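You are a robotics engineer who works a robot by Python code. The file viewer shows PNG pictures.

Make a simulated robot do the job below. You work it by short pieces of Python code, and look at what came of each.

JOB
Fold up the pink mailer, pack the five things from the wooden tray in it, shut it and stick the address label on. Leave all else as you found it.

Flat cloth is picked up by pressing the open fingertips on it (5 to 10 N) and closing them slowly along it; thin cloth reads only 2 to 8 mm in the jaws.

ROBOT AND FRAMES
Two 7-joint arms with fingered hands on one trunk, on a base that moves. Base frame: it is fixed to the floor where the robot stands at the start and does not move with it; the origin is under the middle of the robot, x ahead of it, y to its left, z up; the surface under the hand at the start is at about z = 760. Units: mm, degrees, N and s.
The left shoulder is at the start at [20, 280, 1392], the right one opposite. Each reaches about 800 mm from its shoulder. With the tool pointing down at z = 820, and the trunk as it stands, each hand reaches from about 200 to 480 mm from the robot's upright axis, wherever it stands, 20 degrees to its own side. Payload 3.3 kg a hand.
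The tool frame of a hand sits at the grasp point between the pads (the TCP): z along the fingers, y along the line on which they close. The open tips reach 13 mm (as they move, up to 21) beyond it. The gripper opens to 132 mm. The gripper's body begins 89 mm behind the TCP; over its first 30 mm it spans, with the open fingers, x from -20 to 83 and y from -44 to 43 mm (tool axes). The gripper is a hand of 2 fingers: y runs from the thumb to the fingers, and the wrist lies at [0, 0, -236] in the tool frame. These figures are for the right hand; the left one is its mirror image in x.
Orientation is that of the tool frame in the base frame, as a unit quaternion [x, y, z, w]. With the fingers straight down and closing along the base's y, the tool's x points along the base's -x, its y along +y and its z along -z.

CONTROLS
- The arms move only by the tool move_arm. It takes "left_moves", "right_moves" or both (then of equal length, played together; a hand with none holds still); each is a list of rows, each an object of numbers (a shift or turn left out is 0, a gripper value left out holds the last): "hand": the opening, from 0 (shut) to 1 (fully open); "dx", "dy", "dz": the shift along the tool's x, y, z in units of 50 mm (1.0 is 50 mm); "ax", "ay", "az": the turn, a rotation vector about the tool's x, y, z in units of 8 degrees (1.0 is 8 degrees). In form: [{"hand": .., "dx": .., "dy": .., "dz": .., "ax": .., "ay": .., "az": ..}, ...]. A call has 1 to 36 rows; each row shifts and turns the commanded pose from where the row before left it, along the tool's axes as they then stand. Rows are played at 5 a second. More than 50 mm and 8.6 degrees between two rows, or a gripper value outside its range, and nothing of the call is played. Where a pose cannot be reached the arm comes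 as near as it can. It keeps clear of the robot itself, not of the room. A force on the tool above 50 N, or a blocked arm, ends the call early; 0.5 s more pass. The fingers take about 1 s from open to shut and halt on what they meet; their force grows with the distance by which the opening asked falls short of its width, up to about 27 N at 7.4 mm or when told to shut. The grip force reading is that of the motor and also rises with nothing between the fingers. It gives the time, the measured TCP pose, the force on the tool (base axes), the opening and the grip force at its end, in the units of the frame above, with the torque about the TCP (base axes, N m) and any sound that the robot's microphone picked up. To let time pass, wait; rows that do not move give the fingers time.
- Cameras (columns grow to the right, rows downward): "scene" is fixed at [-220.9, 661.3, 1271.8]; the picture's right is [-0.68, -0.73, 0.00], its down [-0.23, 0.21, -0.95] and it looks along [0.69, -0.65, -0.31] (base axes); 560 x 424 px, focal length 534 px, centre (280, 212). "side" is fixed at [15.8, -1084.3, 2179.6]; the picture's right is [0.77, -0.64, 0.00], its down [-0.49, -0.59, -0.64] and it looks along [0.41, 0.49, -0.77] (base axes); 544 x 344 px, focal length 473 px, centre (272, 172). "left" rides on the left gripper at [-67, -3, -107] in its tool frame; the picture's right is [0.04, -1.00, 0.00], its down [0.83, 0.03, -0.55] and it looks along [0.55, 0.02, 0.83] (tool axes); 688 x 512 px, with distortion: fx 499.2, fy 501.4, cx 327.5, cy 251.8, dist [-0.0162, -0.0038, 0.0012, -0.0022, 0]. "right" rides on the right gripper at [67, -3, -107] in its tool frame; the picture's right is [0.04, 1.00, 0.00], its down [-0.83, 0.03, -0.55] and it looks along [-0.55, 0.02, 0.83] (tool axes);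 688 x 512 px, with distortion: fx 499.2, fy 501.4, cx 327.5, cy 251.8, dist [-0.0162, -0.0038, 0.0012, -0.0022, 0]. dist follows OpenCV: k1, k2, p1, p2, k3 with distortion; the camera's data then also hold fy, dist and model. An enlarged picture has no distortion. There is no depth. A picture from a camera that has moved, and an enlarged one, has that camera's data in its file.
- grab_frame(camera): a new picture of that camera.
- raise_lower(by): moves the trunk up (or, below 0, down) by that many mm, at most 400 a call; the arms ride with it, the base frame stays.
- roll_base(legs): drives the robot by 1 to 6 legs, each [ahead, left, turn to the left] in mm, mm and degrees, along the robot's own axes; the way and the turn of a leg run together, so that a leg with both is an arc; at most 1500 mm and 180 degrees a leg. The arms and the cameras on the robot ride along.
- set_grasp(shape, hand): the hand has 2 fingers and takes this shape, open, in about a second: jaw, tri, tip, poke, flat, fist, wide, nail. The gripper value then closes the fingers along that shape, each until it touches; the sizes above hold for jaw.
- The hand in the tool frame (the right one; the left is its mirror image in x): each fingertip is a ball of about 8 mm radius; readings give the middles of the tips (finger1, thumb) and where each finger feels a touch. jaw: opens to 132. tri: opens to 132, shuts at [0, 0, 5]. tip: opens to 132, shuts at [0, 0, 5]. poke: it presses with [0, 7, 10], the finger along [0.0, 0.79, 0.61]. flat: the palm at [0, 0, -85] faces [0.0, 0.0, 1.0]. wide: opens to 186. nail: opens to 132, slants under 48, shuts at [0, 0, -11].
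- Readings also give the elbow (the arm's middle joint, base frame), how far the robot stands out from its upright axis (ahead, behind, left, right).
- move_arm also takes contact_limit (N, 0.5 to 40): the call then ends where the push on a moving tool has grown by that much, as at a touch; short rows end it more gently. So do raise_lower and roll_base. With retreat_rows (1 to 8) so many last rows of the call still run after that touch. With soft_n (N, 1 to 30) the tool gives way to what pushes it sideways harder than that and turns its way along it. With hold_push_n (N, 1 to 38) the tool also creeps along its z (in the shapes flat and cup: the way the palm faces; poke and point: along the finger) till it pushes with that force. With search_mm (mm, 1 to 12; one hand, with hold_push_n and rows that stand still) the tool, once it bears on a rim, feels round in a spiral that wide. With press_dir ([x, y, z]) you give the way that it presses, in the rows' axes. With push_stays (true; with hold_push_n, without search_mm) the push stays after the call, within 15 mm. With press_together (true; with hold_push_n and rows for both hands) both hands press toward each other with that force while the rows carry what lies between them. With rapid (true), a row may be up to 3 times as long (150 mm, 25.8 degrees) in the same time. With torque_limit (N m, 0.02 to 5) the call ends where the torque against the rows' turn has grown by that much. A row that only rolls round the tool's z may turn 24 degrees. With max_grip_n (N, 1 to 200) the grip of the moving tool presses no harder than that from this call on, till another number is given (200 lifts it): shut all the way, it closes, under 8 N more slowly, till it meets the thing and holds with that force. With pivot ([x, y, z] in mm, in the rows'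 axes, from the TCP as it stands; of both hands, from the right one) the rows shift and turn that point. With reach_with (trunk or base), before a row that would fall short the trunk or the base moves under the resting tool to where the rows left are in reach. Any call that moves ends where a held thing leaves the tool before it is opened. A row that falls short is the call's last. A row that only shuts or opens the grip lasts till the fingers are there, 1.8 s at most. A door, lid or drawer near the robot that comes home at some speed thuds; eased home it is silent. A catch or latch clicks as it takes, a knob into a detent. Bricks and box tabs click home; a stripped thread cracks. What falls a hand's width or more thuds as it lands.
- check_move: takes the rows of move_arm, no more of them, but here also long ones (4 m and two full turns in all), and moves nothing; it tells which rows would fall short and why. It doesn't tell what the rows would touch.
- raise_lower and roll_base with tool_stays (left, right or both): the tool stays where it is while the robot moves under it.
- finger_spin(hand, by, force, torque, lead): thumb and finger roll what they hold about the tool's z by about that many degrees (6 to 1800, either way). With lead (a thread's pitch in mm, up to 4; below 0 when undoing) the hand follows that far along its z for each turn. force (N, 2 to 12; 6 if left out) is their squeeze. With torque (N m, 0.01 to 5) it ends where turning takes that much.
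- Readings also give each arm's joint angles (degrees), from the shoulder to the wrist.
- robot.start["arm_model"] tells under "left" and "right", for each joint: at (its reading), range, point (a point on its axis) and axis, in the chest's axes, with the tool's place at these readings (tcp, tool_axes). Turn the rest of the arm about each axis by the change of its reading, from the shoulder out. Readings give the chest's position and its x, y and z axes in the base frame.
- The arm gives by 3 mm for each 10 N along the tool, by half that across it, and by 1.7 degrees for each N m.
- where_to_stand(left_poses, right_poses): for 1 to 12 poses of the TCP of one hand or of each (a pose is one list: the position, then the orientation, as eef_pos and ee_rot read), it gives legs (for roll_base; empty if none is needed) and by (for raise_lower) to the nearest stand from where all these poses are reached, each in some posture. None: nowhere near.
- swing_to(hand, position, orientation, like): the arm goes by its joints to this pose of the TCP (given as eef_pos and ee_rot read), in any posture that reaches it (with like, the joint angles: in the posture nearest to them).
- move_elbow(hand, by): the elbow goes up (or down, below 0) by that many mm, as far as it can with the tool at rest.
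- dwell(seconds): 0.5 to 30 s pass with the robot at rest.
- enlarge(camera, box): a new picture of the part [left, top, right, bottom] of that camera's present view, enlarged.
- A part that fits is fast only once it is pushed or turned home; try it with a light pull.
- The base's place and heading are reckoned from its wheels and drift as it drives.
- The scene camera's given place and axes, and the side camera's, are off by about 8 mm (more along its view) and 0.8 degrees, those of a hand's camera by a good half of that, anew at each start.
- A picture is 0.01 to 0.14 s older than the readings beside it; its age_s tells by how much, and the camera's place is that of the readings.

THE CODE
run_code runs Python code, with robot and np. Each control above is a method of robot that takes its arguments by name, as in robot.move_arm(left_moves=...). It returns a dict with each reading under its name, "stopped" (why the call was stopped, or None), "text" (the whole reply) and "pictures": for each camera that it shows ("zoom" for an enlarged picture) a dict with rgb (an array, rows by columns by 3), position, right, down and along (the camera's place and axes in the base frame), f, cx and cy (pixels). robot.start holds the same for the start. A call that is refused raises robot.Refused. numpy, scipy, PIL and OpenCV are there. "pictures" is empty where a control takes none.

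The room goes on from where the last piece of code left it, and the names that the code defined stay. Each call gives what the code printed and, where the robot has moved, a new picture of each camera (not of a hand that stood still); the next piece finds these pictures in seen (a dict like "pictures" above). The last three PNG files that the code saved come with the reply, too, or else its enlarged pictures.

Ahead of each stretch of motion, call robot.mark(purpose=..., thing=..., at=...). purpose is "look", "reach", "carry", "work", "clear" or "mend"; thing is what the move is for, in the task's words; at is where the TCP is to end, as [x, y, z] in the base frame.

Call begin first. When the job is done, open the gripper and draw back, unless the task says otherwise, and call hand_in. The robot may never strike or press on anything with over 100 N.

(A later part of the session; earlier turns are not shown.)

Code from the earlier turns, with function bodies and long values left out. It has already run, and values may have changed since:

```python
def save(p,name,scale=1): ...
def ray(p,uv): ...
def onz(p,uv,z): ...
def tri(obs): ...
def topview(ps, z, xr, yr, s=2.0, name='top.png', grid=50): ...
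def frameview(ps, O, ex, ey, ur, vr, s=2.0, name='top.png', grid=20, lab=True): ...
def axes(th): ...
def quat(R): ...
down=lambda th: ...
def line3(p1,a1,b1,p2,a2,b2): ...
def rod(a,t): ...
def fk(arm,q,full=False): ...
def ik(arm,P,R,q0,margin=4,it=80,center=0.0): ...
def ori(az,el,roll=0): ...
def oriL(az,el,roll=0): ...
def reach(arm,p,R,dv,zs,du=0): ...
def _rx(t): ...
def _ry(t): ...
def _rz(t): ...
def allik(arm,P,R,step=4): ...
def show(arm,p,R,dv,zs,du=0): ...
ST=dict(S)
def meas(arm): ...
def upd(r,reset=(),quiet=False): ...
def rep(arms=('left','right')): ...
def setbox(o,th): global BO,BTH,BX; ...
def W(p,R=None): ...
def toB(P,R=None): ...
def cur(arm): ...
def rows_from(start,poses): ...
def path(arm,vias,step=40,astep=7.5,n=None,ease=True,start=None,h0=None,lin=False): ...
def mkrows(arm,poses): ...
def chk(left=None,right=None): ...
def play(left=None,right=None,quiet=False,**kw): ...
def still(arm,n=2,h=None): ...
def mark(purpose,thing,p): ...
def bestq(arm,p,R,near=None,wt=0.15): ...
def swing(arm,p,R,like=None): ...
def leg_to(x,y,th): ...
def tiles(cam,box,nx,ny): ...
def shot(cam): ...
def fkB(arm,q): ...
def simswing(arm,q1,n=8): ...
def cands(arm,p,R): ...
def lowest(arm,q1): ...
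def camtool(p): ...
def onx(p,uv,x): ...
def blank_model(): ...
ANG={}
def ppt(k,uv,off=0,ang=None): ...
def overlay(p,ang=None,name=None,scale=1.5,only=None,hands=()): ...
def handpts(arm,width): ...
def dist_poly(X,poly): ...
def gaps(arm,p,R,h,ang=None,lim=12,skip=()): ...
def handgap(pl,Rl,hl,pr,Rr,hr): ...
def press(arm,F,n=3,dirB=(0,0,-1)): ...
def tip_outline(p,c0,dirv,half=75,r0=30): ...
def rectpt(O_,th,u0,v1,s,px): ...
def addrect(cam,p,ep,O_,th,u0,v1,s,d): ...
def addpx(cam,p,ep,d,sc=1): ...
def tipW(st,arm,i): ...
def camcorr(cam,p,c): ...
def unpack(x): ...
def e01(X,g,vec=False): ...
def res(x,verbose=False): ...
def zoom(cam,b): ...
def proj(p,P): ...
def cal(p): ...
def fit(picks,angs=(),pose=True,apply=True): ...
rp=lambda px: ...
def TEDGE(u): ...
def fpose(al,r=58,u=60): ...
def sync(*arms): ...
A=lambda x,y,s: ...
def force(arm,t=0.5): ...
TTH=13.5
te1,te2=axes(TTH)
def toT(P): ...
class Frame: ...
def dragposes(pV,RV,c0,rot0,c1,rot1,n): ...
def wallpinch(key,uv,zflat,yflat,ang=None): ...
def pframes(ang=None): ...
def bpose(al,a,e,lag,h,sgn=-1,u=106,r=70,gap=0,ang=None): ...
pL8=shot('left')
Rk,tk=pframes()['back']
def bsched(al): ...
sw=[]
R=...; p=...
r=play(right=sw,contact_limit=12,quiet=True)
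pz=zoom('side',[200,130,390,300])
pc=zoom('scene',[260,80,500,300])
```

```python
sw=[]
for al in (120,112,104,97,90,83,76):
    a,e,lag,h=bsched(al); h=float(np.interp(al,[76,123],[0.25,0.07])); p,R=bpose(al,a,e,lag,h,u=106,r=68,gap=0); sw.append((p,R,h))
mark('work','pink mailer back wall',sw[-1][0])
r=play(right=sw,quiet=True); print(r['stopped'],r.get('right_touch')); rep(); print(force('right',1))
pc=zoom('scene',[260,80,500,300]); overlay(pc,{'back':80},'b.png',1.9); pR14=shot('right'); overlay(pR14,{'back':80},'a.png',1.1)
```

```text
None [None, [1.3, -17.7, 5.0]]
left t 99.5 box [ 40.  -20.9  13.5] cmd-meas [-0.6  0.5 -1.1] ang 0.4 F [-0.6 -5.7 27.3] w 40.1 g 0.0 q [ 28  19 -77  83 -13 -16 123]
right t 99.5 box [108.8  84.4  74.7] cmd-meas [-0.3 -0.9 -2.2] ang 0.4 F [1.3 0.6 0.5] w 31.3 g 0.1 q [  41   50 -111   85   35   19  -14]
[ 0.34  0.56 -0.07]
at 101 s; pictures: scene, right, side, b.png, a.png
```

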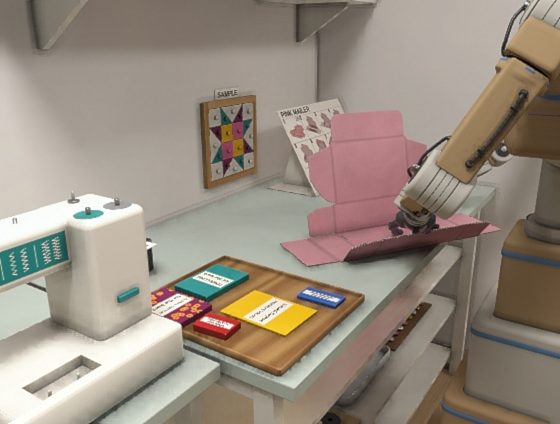

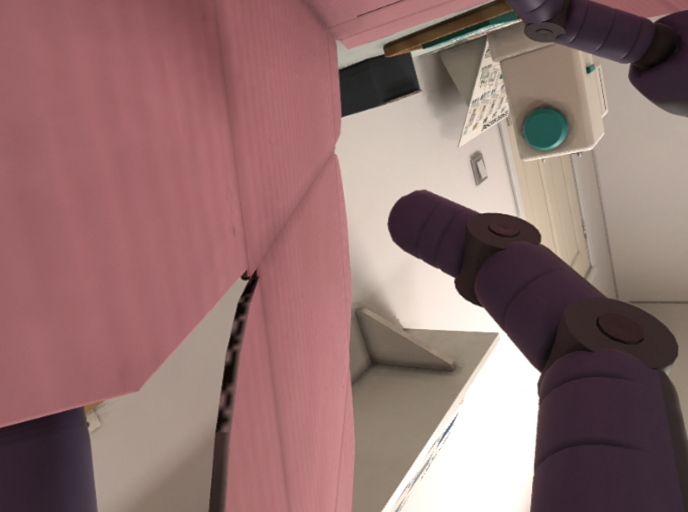

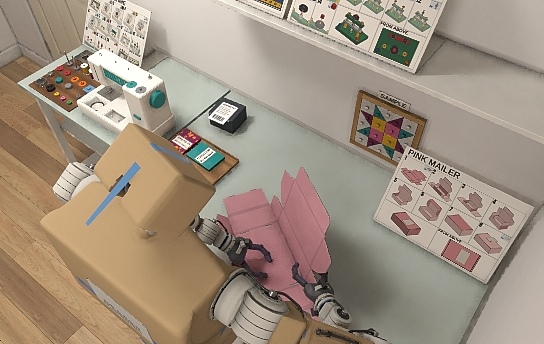

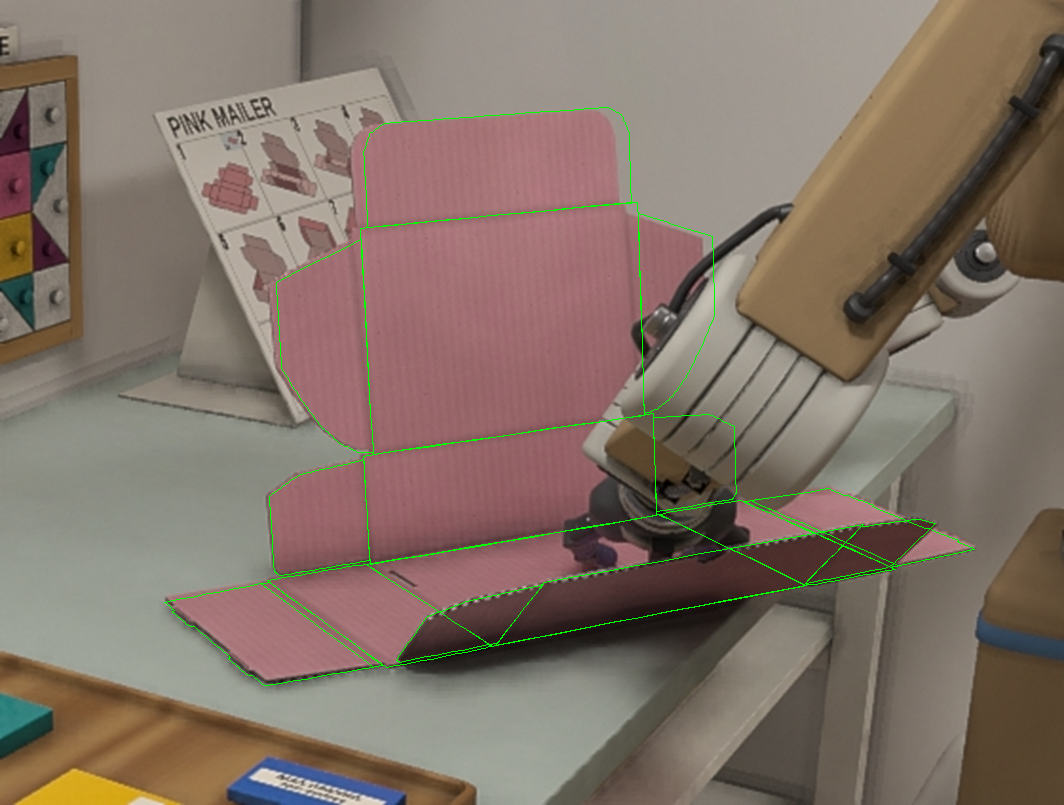

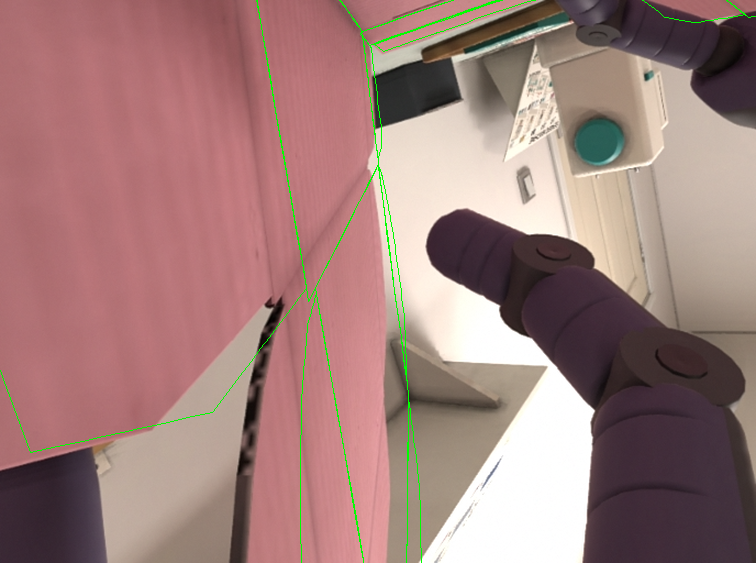

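```python
ps=cal(shot('scene'))
for px in((507,152),(500,236),(504,60)):
    d=ray(ps,px); o=toT(ps['position']); dT=np.array([d@te1,d@te2,d[2]])
    print(px,[(o+dT*(u-o[0])/dT[0]).round(0) for u in(-80,-120,-160)])
for al in(145,150,155): print(al,toT(W(ppt('tuck',(100,391),0,{'back':al}))).round(0),toT(W(ppt('wingR',(186,288),0,{'back':al}))).round(0),ppt('lid',(0,81.3+235),0,{'back':al}).round(0))
for al in(132,140,148,155,158):
    a,e,lag,h=bsched(al); p,R=bpose(al,a,e,lag,0.0,u=106,r=68,gap=-1); print(al,p.round(0),gaps('right',p,R,0,{'back':al},lim=8))
```

```text
(507, 152) [array([ -80., -152.,  270.]), array([-120., -159.,  278.]), array([-160., -166.,  286.])]
(500, 236) [array([ -80., -160.,   92.]), array([-120., -167.,  106.]), array([-160., -174.,  120.])]
(504, 60) [array([ -80., -125.,  447.]), array([-120., -133.,  449.]), array([-160., -141.,  451.])]
145 [ 15. -88. 175.] [133. -63. 117.] [   0. -112.  133.]
150 [   7. -100.  152.] [128. -71. 101.] [   0. -123.  115.]
155 [   1. -110.  128.] [124. -78.  85.] [   0. -132.   97.]
132 [112.  34.  53.] {'back': (-1.8, 'f2.5'), 'lid': (-0.2, 'f2.5'), 'beR': (6.0, 'f2.2'), 'wingR': (2.7, 'f2.3')}
140 [112.  27.  47.] {'back': (-2.2, 'f2.5'), 'lid': (-1.0, 'f2.5'), 'beR': (5.4, 'f2.2'), 'wingR': (1.6, 'f2.3')}
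148 [112.  21.  40.] {'back': (-2.6, 'f2.5'), 'lid': (-1.8, 'f2.5'), 'beR': (4.8, 'f2.2'), 'wingR': (0.6, 'f2.3')}
155 [112.  16.  32.] {'back': (-3.0, 'f2.5'), 'lid': (-2.5, 'f2.5'), 'beR': (4.4, 'f2.2'), 'wingR': (-0.2, 'f2.3')}
158 [112.  14.  29.] {'back': (-3.0, 'f2.5'), 'lid': (-2.5, 'f2.5'), 'beR': (4.4, 'f2.2'), 'wingR': (-0.2, 'f2.3'), 'sideR': (7.2, 'f0.5')}
at 101 s; pictures: none, as the robot has not moved
```

```python
def bpinch(al,u=106,r=68):
    a,e,lag,h=bsched(al); Rw=ori(90+a,e,-90+lag); pw=np.array([u,81.3+r,-1.])-Rw@[0,0,5.]
    Rk,tk=pframes({'back':al})['back']; return Rk@pw+tk,Rk@Rw
sync('right')
sw=[]
for al in (82,89,96,103,110,117,123,127):
    a,e,lag,h=bsched(al); h=float(np.interp(al,[76,110],[0.25,0.05])); p,R=bpose(al,a,e,lag,h,u=106,r=68,gap=0); sw.append((p,R,h))
sw.append((*bpinch(127),0.0))
mark('work','pink mailer back wall',sw[-1][0])
r=play(right=sw,quiet=True,max_grip_n=15); r=play(right=still('right',1,0.0),quiet=True); print(r['stopped'],r.get('right_touch')); rep()
ANG['back']=126
# left: out from under the lid, to wait outside the front wall
RFL=oriL(-48,30,-32); tipL=RFL@[0,5.5,5]
def fposeL(al,r=62,u=-45): return ppt('front',(u,-81.3-r),-9.3,{'front':al})-tipL
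sync('left'); pq,Rq=cur('left')
pl=path('left',[(pq+[0,0,10]-Rq[:,2]*25,None,0.2),(pq-Rq[:,2]*150+[0,0,5],None,0.04),([-85,-205,70],RFL,0.04)],step=36)
print([gaps('left',*x,lim=6) for x in pl]); print(gaps('left',*pl[-1],{'back':157},lim=30)); chk(left=pl)
for al in(51,70,90,120,140,160): print(al,fposeL(al).round(0),gaps('left',fposeL(al),RFL,0,{'front':al,'back':84},lim=8),bestq('left',fposeL(al),RFL))
```

```text
None [[-1.0, -1.1, -0.5], [1.5, -5.4, 4.3]]
left t 103.5 box [ 40.8 -20.7  12.4] cmd-meas [-1.4  0.4  0. ] ang 0.3 F [-1.4 -3.4 27.4] w 40.5 g 0.0 q [ 28  19 -77  83 -13 -16 123]
right t 103.5 box [113.3  38.7  55.9] cmd-meas [-2.6  1.5 -1. ] ang 0.1 F [ 3.7 -2.   7.5] w 11.4 g 15.0 q [  42   46 -122   90   43    8  -59]
[{}, {}, {}, {}, {}, {}, {}, {}, {}, {}]
{'tuck': (24.6, 't1.4')}
left_moves 10 every row is in reach
left fingertips at the last pose, as now bent (base frame): [[372.0, -282.0, 810.0], [333.0, -315.0, 836.0]]
51 [ -44. -133.   46.] {'front': (-0.2, 'f2.5')} (array([ 10.,  36., -41.,  92., -46.,   3., 136.]), 36, array([-228., -499.,  270.]))
70 [ -44. -117.   59.] {'front': (-0.8, 'f2.5')} (array([ 14.,  36., -44.,  93., -45.,   3., 140.]), 32, array([-237., -486.,  275.]))
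90 [-44. -96.  66.] {'front': (-1.4, 'f2.5')} (array([ 16.,  32., -42.,  91., -49.,   1., 140.]), 32, array([-231., -468.,  269.]))
120 [-44. -64.  62.] {'front': (-1.9, 'f2.5')} (array([ 22.,  29., -46.,  83., -48.,   2., 140.]), 32, array([-230., -434.,  271.]))
140 [-44. -45.  51.] {'front': (-1.9, 'f2.5')} (array([ 24.,  24., -45.,  75., -49.,   3., 136.]), 35, array([-220., -412.,  268.]))
160 [-44. -32.  34.] {'front': (-1.8, 'f2.5')} (array([ 29.,  22., -53.,  67., -44.,   8., 136.]), 36, array([-221., -391.,  274.]))
at 104 s; pictures: scene, right, side
```

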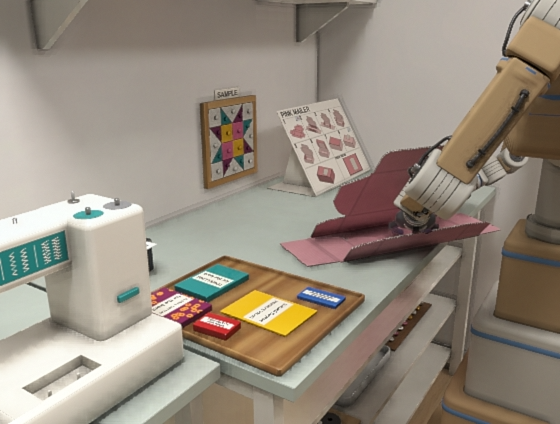

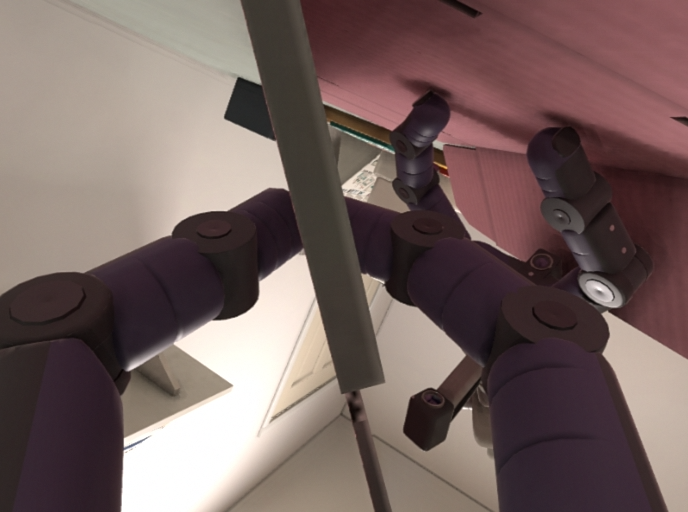

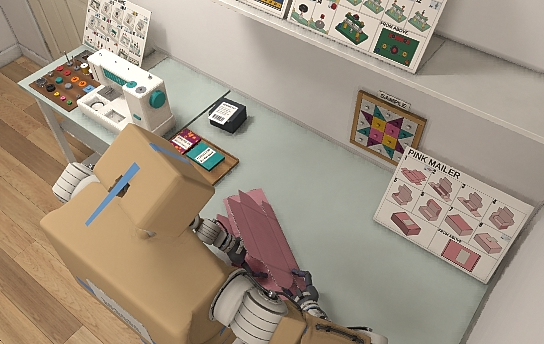

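```python
print(ST['right_fingertips'])
mark('clear','pink mailer floor panel',pl[-1][0])
r=play(left=pl,quiet=True); print(r['stopped']); sync('left'); rep(); print(ST['right_fingertips'])
pc=zoom('scene',[260,80,500,300]); overlay(pc,None,'b.png',1.9)
```

```text
[[0.3, 4.3, 1.5], [-0.1, -10.9, 2.8]]
None
left t 106.7 box [ -87.1 -205.6   63. ] cmd-meas [0. 0. 0.] ang 0.0 F [-1.   0.2  0.4] w 3.8 g 0.1 q [ 20  60 -70 105 -22  13 148]
right t 106.7 box [111.4  39.4  56.3] cmd-meas [-0.6  0.8 -1.4] ang 0.2 F [ 2.4 -0.2  6.3] w 11.0 g 15.2 q [  42   46 -122   90   43    8  -59]
[[0.3, 4.3, 1.5], [-0.1, -10.9, 2.8]]
at 107 s; pictures: scene, left, side, b.png
```

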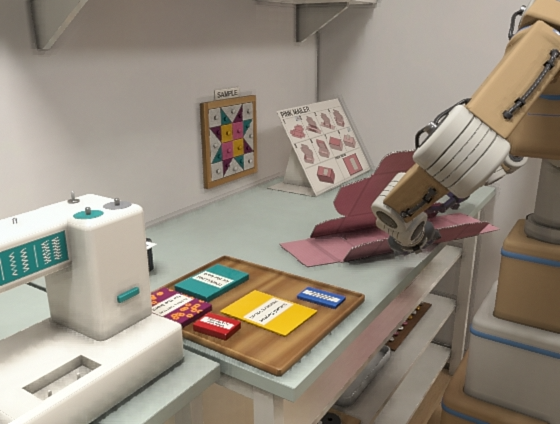

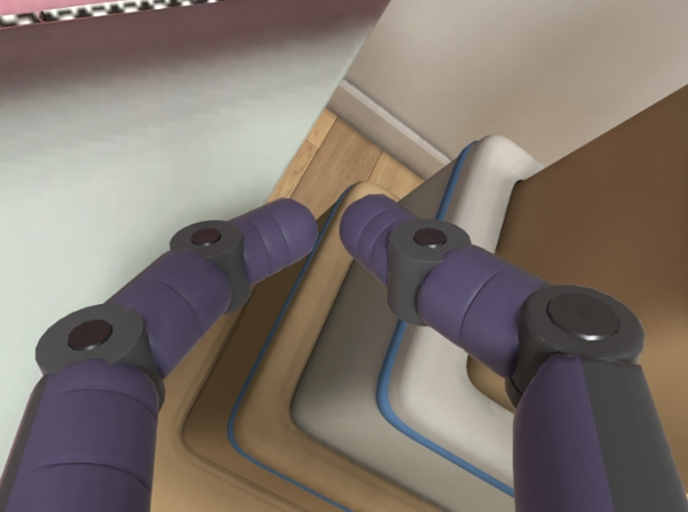

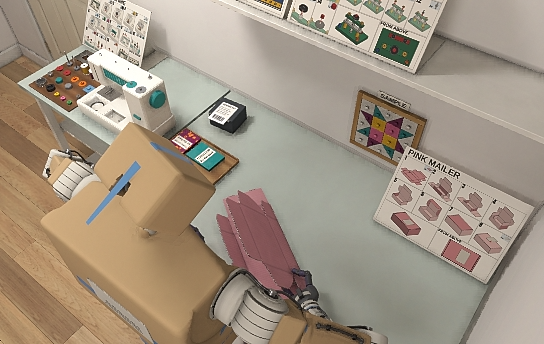

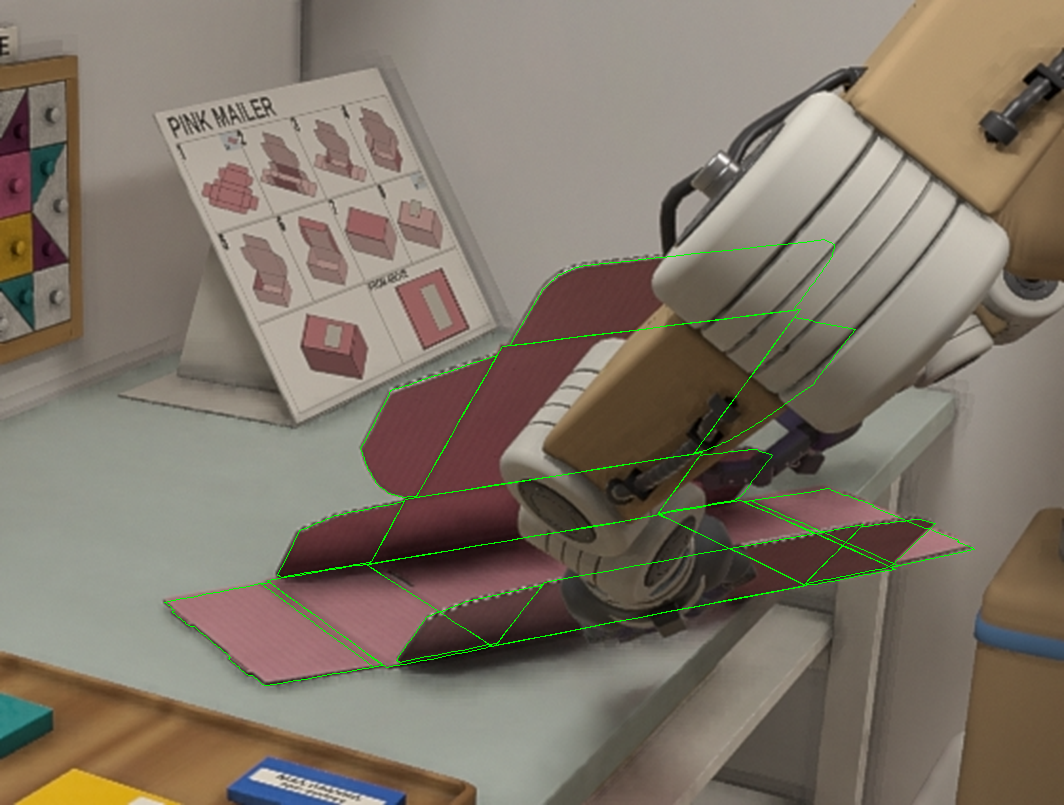

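```python
sw=[(*bpinch(al),0.0) for al in (131,136,141,146,151,156)]
mark('work','pink mailer back wall',sw[-1][0])
r=play(right=sw,contact_limit=10,quiet=True); print(r['stopped']); rep(['right']); print(force('right',3))
pc=zoom('scene',[260,120,520,300]); overlay(pc,{'back':156},'b.png',1.9); pR15=shot('right')
```

```text
stopped in row 5 (right hand): the force on the tool changed by as much as was asked; the commanded pose now lies on the row's line, as far along as the tool got
right t 108.4 box [110.8  27.8  46.1] cmd-meas [0. 0. 0.] ang 0.0 F [2.2 2.6 4.9] w 9.8 g 15.3 q [  41   45 -124   93   45    1  -73]
[1.33 1.57 4.6 ]
at 111 s; pictures: scene, right, side, b.png
```

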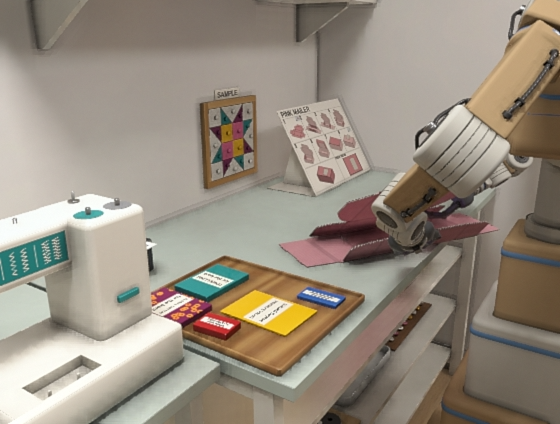

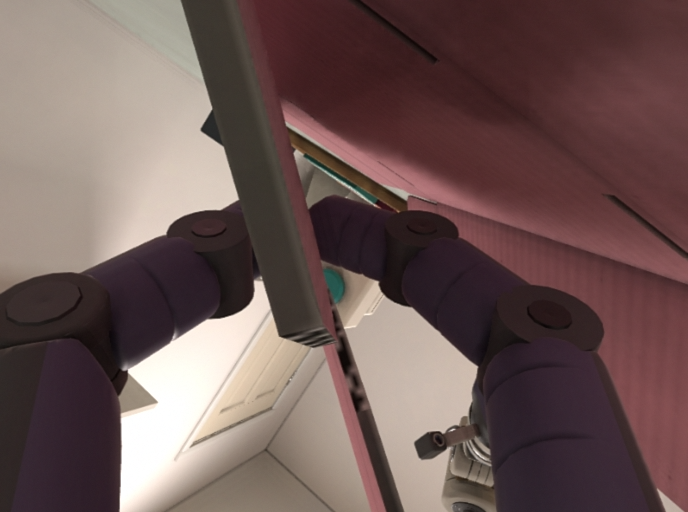

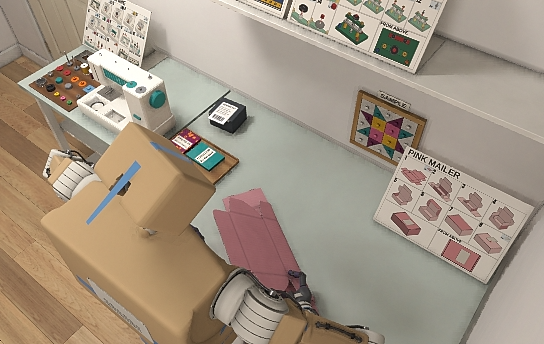

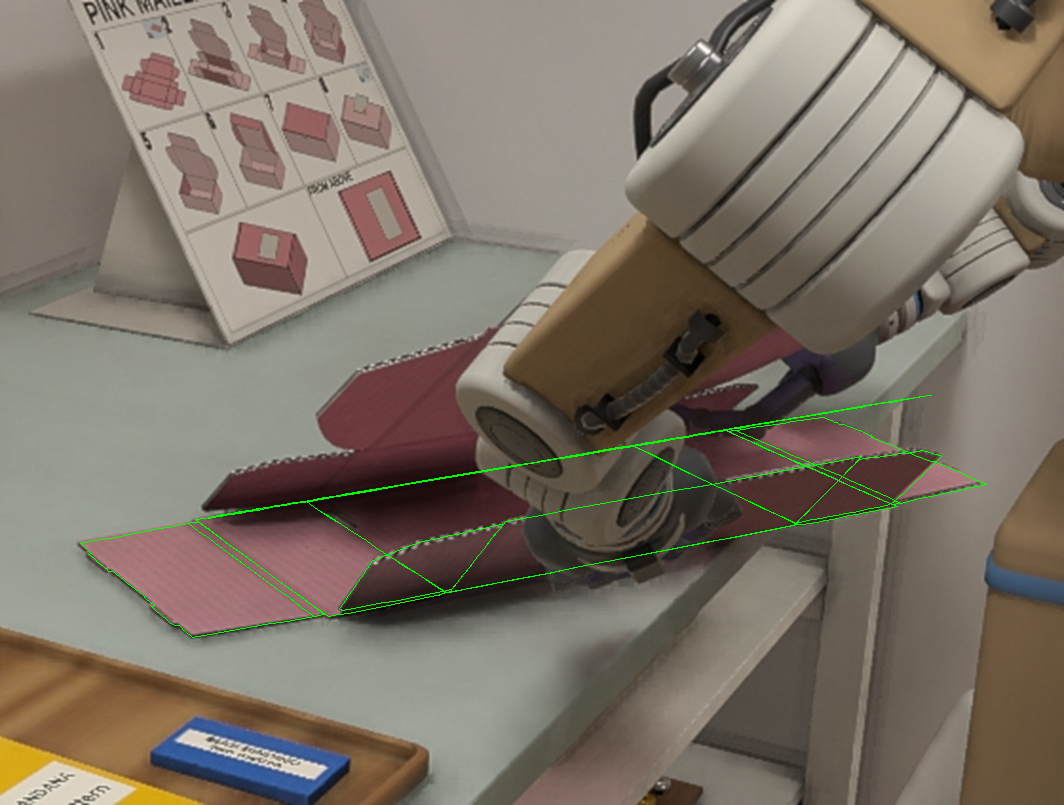

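```python
pc=zoom('scene',[272,175,392,268]); overlay(pc,{'back':140},'a.png',1.9)
pz=zoom('side',[200,180,340,320]); overlay(pz,{'back':140},'b.png',2.2)
pL10=shot('left'); overlay(pR15,{'back':140},'c.png',1.3)
```

```text
at 111 s; pictures: a.png, b.png, c.png
```

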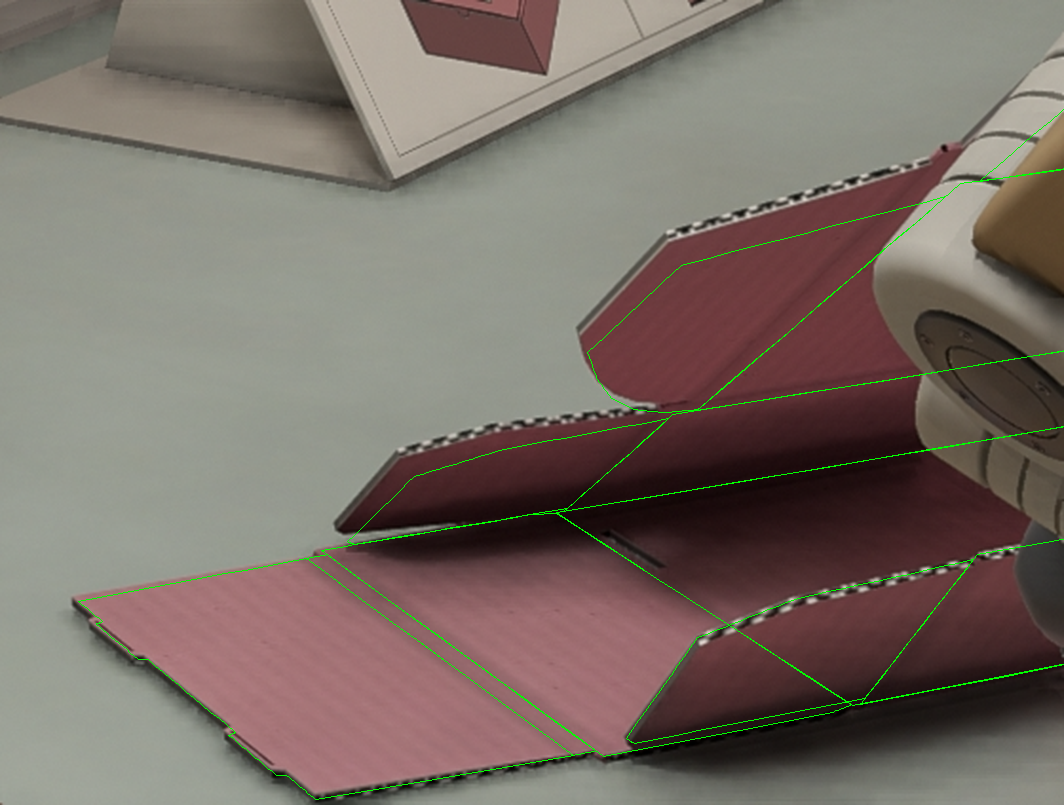

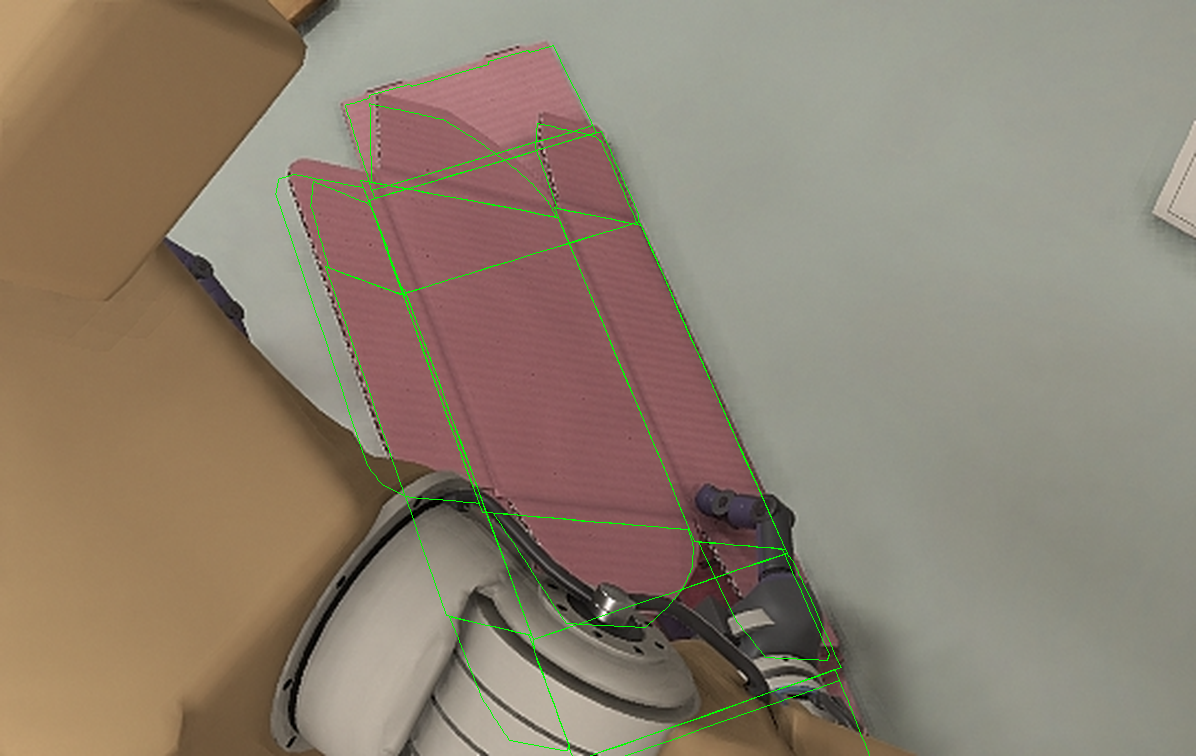

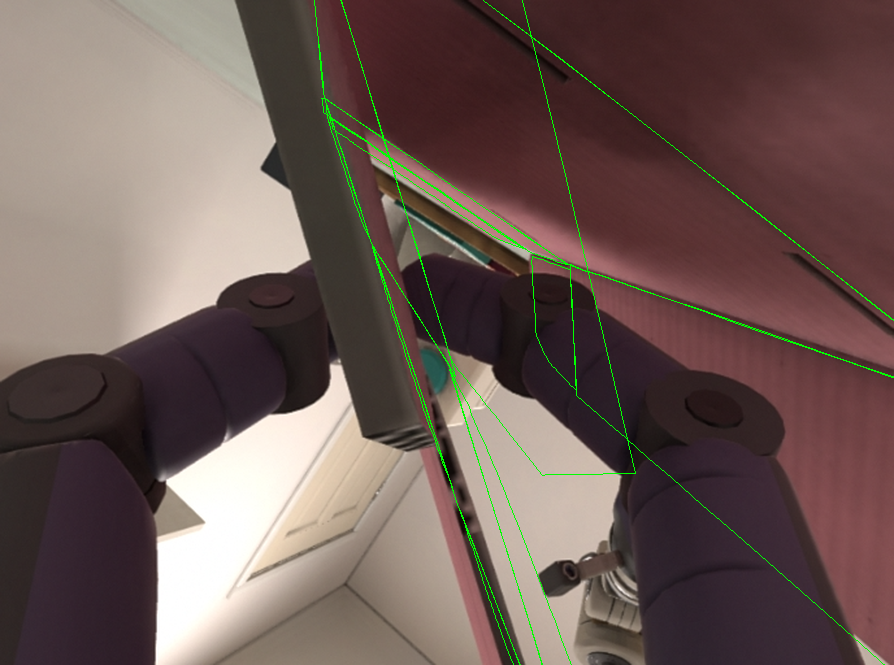

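```python
sw=[(*bpinch(al),0.0) for al in (134,127,120,113,106,99,92)]
for al in(86,79,72,66,61):
    a,e,lag,h=bsched(al); h=float(np.interp(al,[61,86],[0.27,0.1])); p,R=bpose(al,a,e,lag,h,u=106,r=68,gap=0); sw.append((p,R,h))
mark('work','pink mailer back wall',sw[-1][0])
r=play(right=sw,quiet=True); print(r['stopped'],r.get('right_touch')); rep(['right']); print(force('right',1))
pc=zoom('scene',[260,80,500,300]); overlay(pc,{'back':70},'b.png',1.9); pR16=shot('right'); pz=zoom('side',[200,140,380,310]); overlay(pz,{'back':70},'a.png',2)
```

```text
None None
right t 114.3 box [104.3 100.3  66.2] cmd-meas [2.4 0.4 3.2] ang 0.3 F [-0.6 -0.  -0.1] w 35.2 g 0.1 q [  39   49 -105   81   29   22    0]
[-0.03  0.02  0.03]
at 115 s; pictures: scene, right, side, b.png, a.png
```

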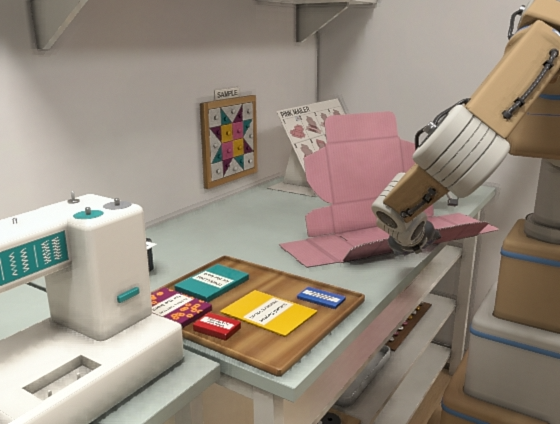

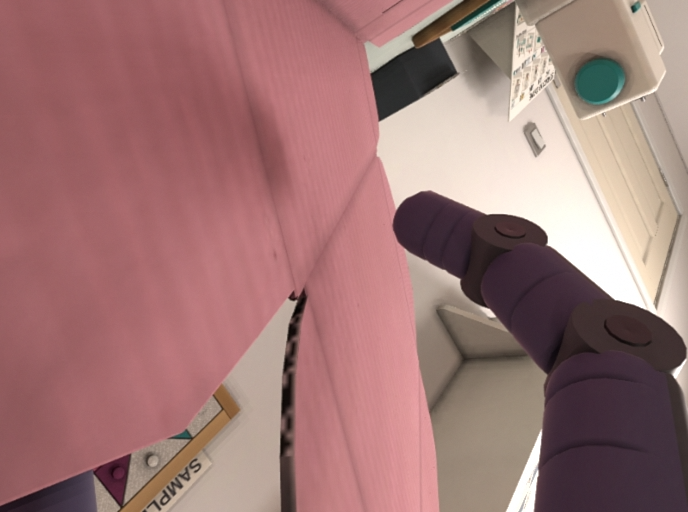

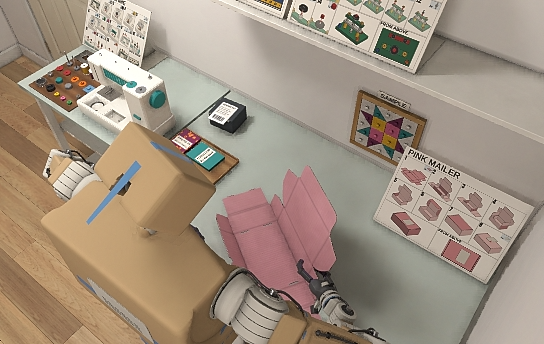

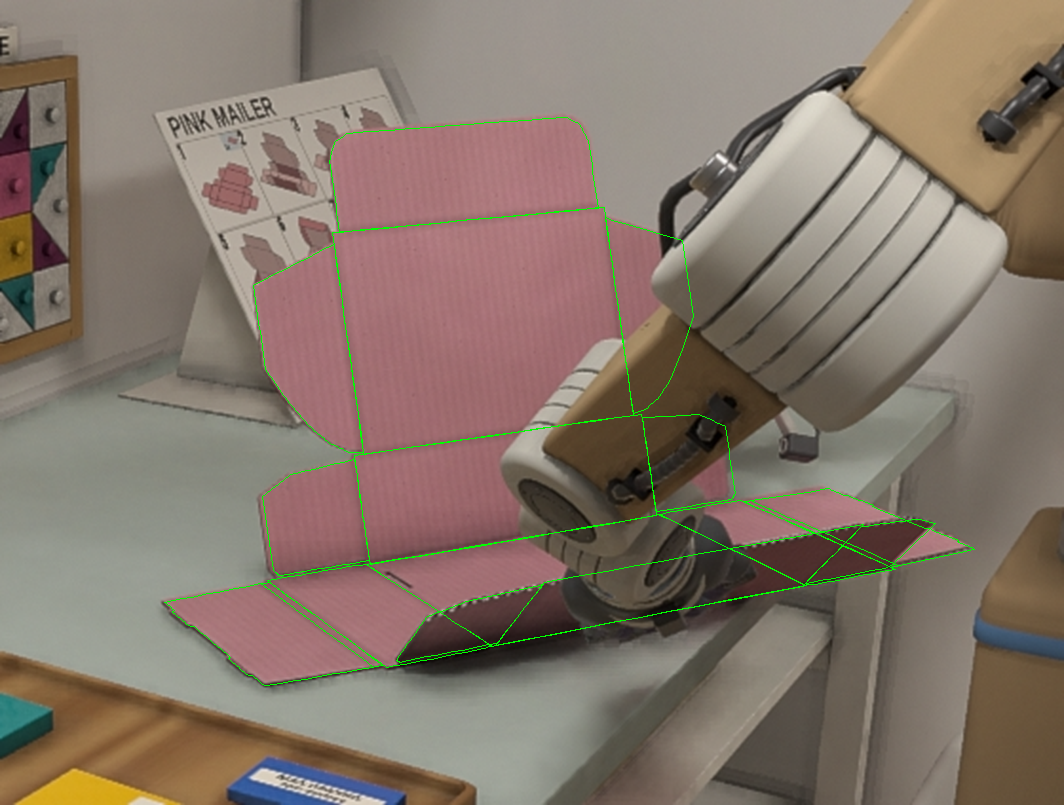

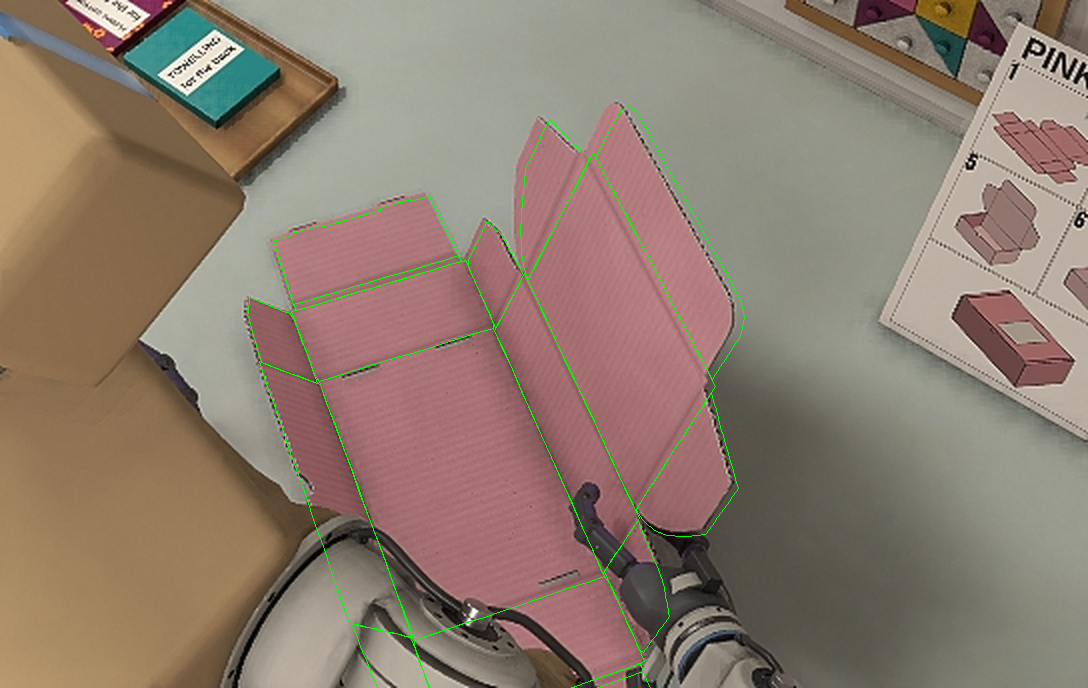

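```python
ANG['back']=71
fit([(pz,A(558,578,2),'base',(121.9,43.3)),(pz,A(454,342,2),'base',(-121.9,43.3)),(pz,A(361,372,2),'base',(-121.9,-43.3)),(pz,A(540,118,2),'wingL',(-186,288.8),0),(pz,A(735,488,2),'wingR',(186,288.8),0),(pz,A(425,193,2),'inL',(-289.1,76)),(pz,A(271,240,2),'inL',(-289.1,-76)),(pz,A(248,298,2),'feL',(-202,-141.9),0),
(pc,A(253,284,1.9),'wingL',(-186,288.8),0),(pc,A(162,601,1.9),'inL',(-289.1,76)),(pc,A(263,681,1.9),'inL',(-289.1,-76)),(pc,A(429,617,1.9),'feL',(-202,-141.9),0),(pR16,(301,291),'back',(122,159.8))],['back','lid','front'])
sync('right'); pq,Rq=cur('right'); dn=pframes()['back'][0]@[np.cos(0.3),np.sin(0.3),0]
RHR=ori(90,45); pHR=np.array([0,37,14.])
pr=path('right',[(pq+dn*76,None,0.27),([185,55,100],ori(93,25,-12),0.12),([70,38,70],RHR,0.04),(pHR+[0,0,7],RHR,0.04)],step=34)
for x in pr: print(x[0].round(0),gaps('right',*x,lim=7))
print(gaps('right',pHR,RHR,0.04,{'front':137},lim=20))
pl=path('left',[([-62,-175,45],RFL,0.04),(fposeL(44),RFL,0.04)],n=len(pr))
print([gaps('left',*x,lim=7) for x in pl],handgap(fposeL(137),RFL,0.04,pHR,RHR,0.04))
chk(left=pl,right=pr)
```

```text
shift [-2.2  0.7  0.5] {'back': 70.2, 'lid': 2.5, 'front': 50.9} res [1.8 1.5 0.9 1.3 3.  1.5 0.2 1.  0.8 1.  3.3 1.5 0.9]
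[131. 101.  73.] {}
[168. 105.  84.] {}
[180. 106.  88.] {}
[181. 106.  89.] {}
[181. 105.  91.] {}
[182. 104.  92.] {'beR': (4.2, 't2.5')}
[182. 102.  93.] {'beR': (1.1, 't2.5')}
[183. 100.  94.] {'beR': (-0.8, 't2.5')}
[183.  98.  95.] {'beR': (0.1, 't2.5')}
[184.  95.  96.] {'beR': (3.7, 't2.5')}
[184.  92.  97.] {}
[184.  89.  98.] {}
[184.  86.  98.] {}
[185.  82.  99.] {}
[185.  78.  99.] {}
[185.  75.  99.] {}
[185.  71. 100.] {}
[185.  67. 100.] {}
[185.  63. 100.] {}
[185.  59. 100.] {}
[185.  56. 100.] {}
[174.  51.  98.] {}
[141.  45.  90.] {}
[100.  40.  80.] {}
[65. 38. 68.] {}
[38. 37. 52.] {}
[11. 37. 31.] {}
[-0. 37. 21.] {'back': (6.2, 'f0.5')}
{'base': (2.2, 'f2.5'), 'front': (7.7, 't0.4'), 'back': (3.8, 'f0.5'), 'table': (4.2, 'f2.5')}
[{}, {}, {}, {}, {}, {}, {}, {}, {}, {}, {}, {}, {}, {}, {}, {}, {}, {}, {}, {}, {}, {}, {}, {}, {}, {}, {}, {}] (57.0, 't2.5', 't0.5')
left_moves 28 every row is in reach
left fingertips at the last pose, as now bent (base frame): [[411.0, -354.0, 795.0], [396.0, -366.0, 805.0]]
right_moves 28 every row is in reach
right fingertips at the last pose, as now bent (base frame): [[577.0, -460.0, 780.0], [528.0, -444.0, 780.0]]
at 115 s; pictures: scene, side
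```

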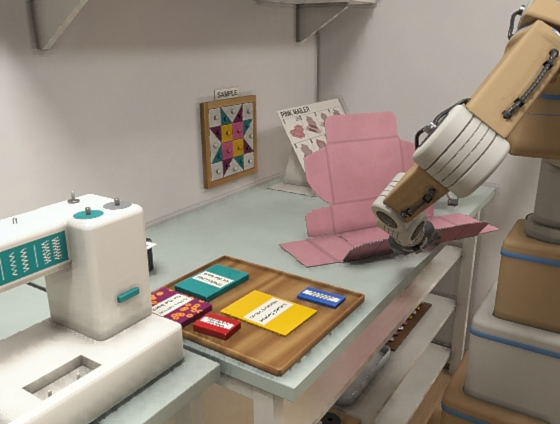

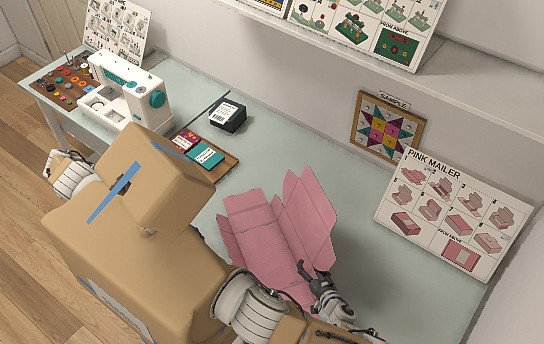

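```python
RHR=ori(88,68,-90); pHR=np.array([-5,35,16.])
pr=path('right',[(pq+dn*84,None,0.27),([190,62,112],ori(98,28,-138),0.12),([75,40,85],ori(90,55,-105),0.04),(pHR+[0,0,7],RHR,0.04)],step=36,astep=8.2)
for x in pr: print(x[0].round(0),gaps('right',*x,lim=7))
print(gaps('right',pHR,RHR,0.04,{'front':137},lim=25),handgap(fposeL(137),RFL,0.04,pHR,RHR,0.04))
pl=path('left',[([-62,-175,45],RFL,0.04),(fposeL(44),RFL,0.04)],n=len(pr))
chk(left=pl,right=pr)
def epose(key,be,R,d=60,r=30,ang=None):
    s=1 if key[-1]=='R' else -1; f=1 if key[0]=='b' else -1
    return ppt(key,(s*(125.7+d),f*(81.3+r)),-9.3,{**(ang or {}),key:be})-R@[0,0,5.]
for key,R in(('beR',ori(104,35,-102)),('feR',ori(78,35,-80))):
    for be in(0,30,60,90,130):
        ang={'front':75,'back':75,key:be}; p=epose(key,be,R,ang=ang); print(key,be,p.round(0),gaps('right',p,R,0,ang,lim=8),bestq('right',p,R))
```

```text
[137. 103.  71.] {}
[175. 107.  81.] {}
[188. 106.  92.] {}
[190.  76. 108.] {}
[189.  59. 112.] {}
[180.  53. 110.] {}
[162.  49. 107.] {}
[139.  46. 102.] {}
[114.  43.  96.] {}
[88. 41. 89.] {}
[64. 39. 80.] {}
[37. 37. 61.] {}
[ 8. 36. 35.] {}
[-5. 35. 23.] {'base': (5.9, 't2.5')}
{'base': (-1.1, 't2.5'), 'table': (0.9, 't2.5')} (60.9, 'f2.5', 'f1.3')
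left_moves 14 every row is in reach
left fingertips at the last pose, as now bent (base frame): [[411.0, -354.0, 795.0], [396.0, -366.0, 805.0]]
right_moves 14 every row is in reach
right fingertips at the last pose, as now bent (base frame): [[561.0, -425.0, 790.0], [544.0, -470.0, 771.0]]
beR 0 [190.  99.  28.] {'beR': (-9.7, 'f2.2')} (array([ 33.,  57., -77.,  81., -19.,  27.,  20.]), 63, array([536.,  52., 358.]))
beR 30 [186.  69.  37.] {'beR': (-10.4, 'f1.5')} (array([ 21.,  58., -62.,  89., -25.,  19.,  16.]), 55, array([554.,  31., 348.]))
beR 60 [168.  44.  43.] {'beR': (-5.9, 'f2.5')} (array([ 11.,  53., -45.,  94., -34.,  11.,  12.]), 50, array([556.,   6., 323.]))
beR 90 [139.  32.  46.] {'beR': (-4.2, 'f2.5')} (array([ 16.,  51., -54.,  96., -30.,   7.,  16.]), 48, array([541.,  16., 321.]))
beR 130 [98. 40. 44.] {'beR': (-0.3, 'f2.5')} (array([ 26.,  47., -64.,  92., -27.,   6.,  20.]), 52, array([507.,  35., 318.]))
feR 0 [190. -99.  28.] {'feR': (-9.6, 'f2.1')} (array([  15.,   48., -115.,  113.,   53.,  -16.,   32.]), 31, array([546., -14., 301.]))
feR 30 [186. -69.  37.] {'feR': (-10.0, 'f1.5')} (array([  19.,   52., -113.,  115.,   47.,  -17.,   36.]), 29, array([552.,   2., 317.]))
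feR 60 [168. -44.  43.] {'feR': (-5.9, 'f2.5')} (array([-37.,   7.,   6., 115., -45., -20.,   8.]), 29, array([ 517., -264.,  263.]))
feR 90 [139. -32.  46.] {'feR': (-4.4, 'f2.5')} (array([  29.,   50., -111.,  114.,   38.,  -23.,   44.]), 30, array([524.,  27., 320.]))
feR 130 [ 98. -40.  44.] {'feR': (-0.7, 'f2.5')} (array([  27.,   43., -105.,  112.,   34.,  -28.,   44.]), 32, array([498.,  20., 299.]))
at 115 s; pictures: scene, side
```

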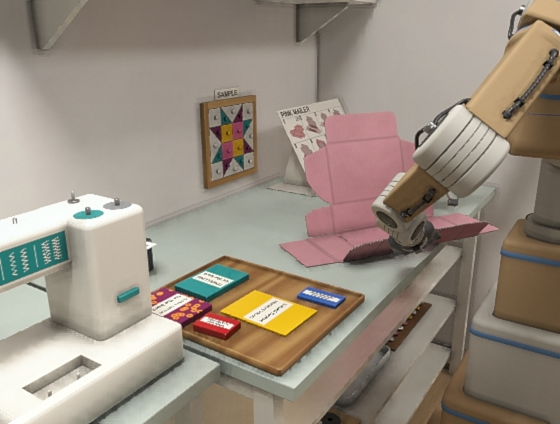

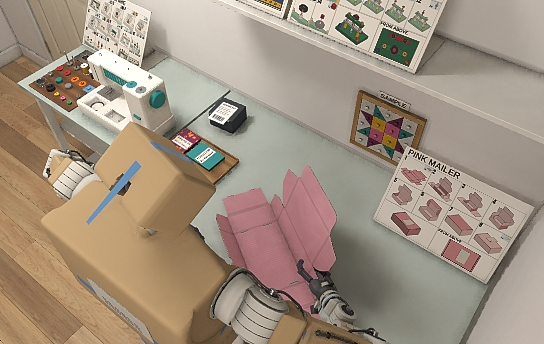

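```python
mark('reach','pink mailer floor panel',pHR)
r=play(left=pl,right=pr,quiet=True); print(r['stopped']); sync('left','right'); rep()
r=press('right',20,4); rep(['right']); print(r.get('right_touch'),r['right_fingertips'])
pL11=shot('left'); overlay(pL11,None,'a.png',1.1)
```

```text
None
left t 119.0 box [ -45.3 -138.1   40.6] cmd-meas [0. 0. 0.] ang 0.0 F [ 0.  -0.3  0.5] w 3.8 g 0.0 q [ 23  45 -70  96 -23   8 147]
right t 119.0 box [-4.6 32.6 23.1] cmd-meas [0. 0. 0.] ang 0.0 F [-0.6 -0.4  0.4] w 5.7 g 0.0 q [  66   14 -102   80  -45  -23   92]
right joints allow a turn about the tool's z of: [170.0, -290.0]
right t 120.3 box [-2.7 34.4 13.3] cmd-meas [0. 0. 0.] ang 0.0 F [ 7.1 -0.7 18.6] w 5.8 g 0.0 q [  65   13 -102   78  -43  -22   90]
[None, [-1.2, -6.8, 11.2]] [[-0.1, 10.4, 4.4], [-0.3, -4.9, 2.0]]
at 120 s; pictures: scene, right, left, side, a.png
```

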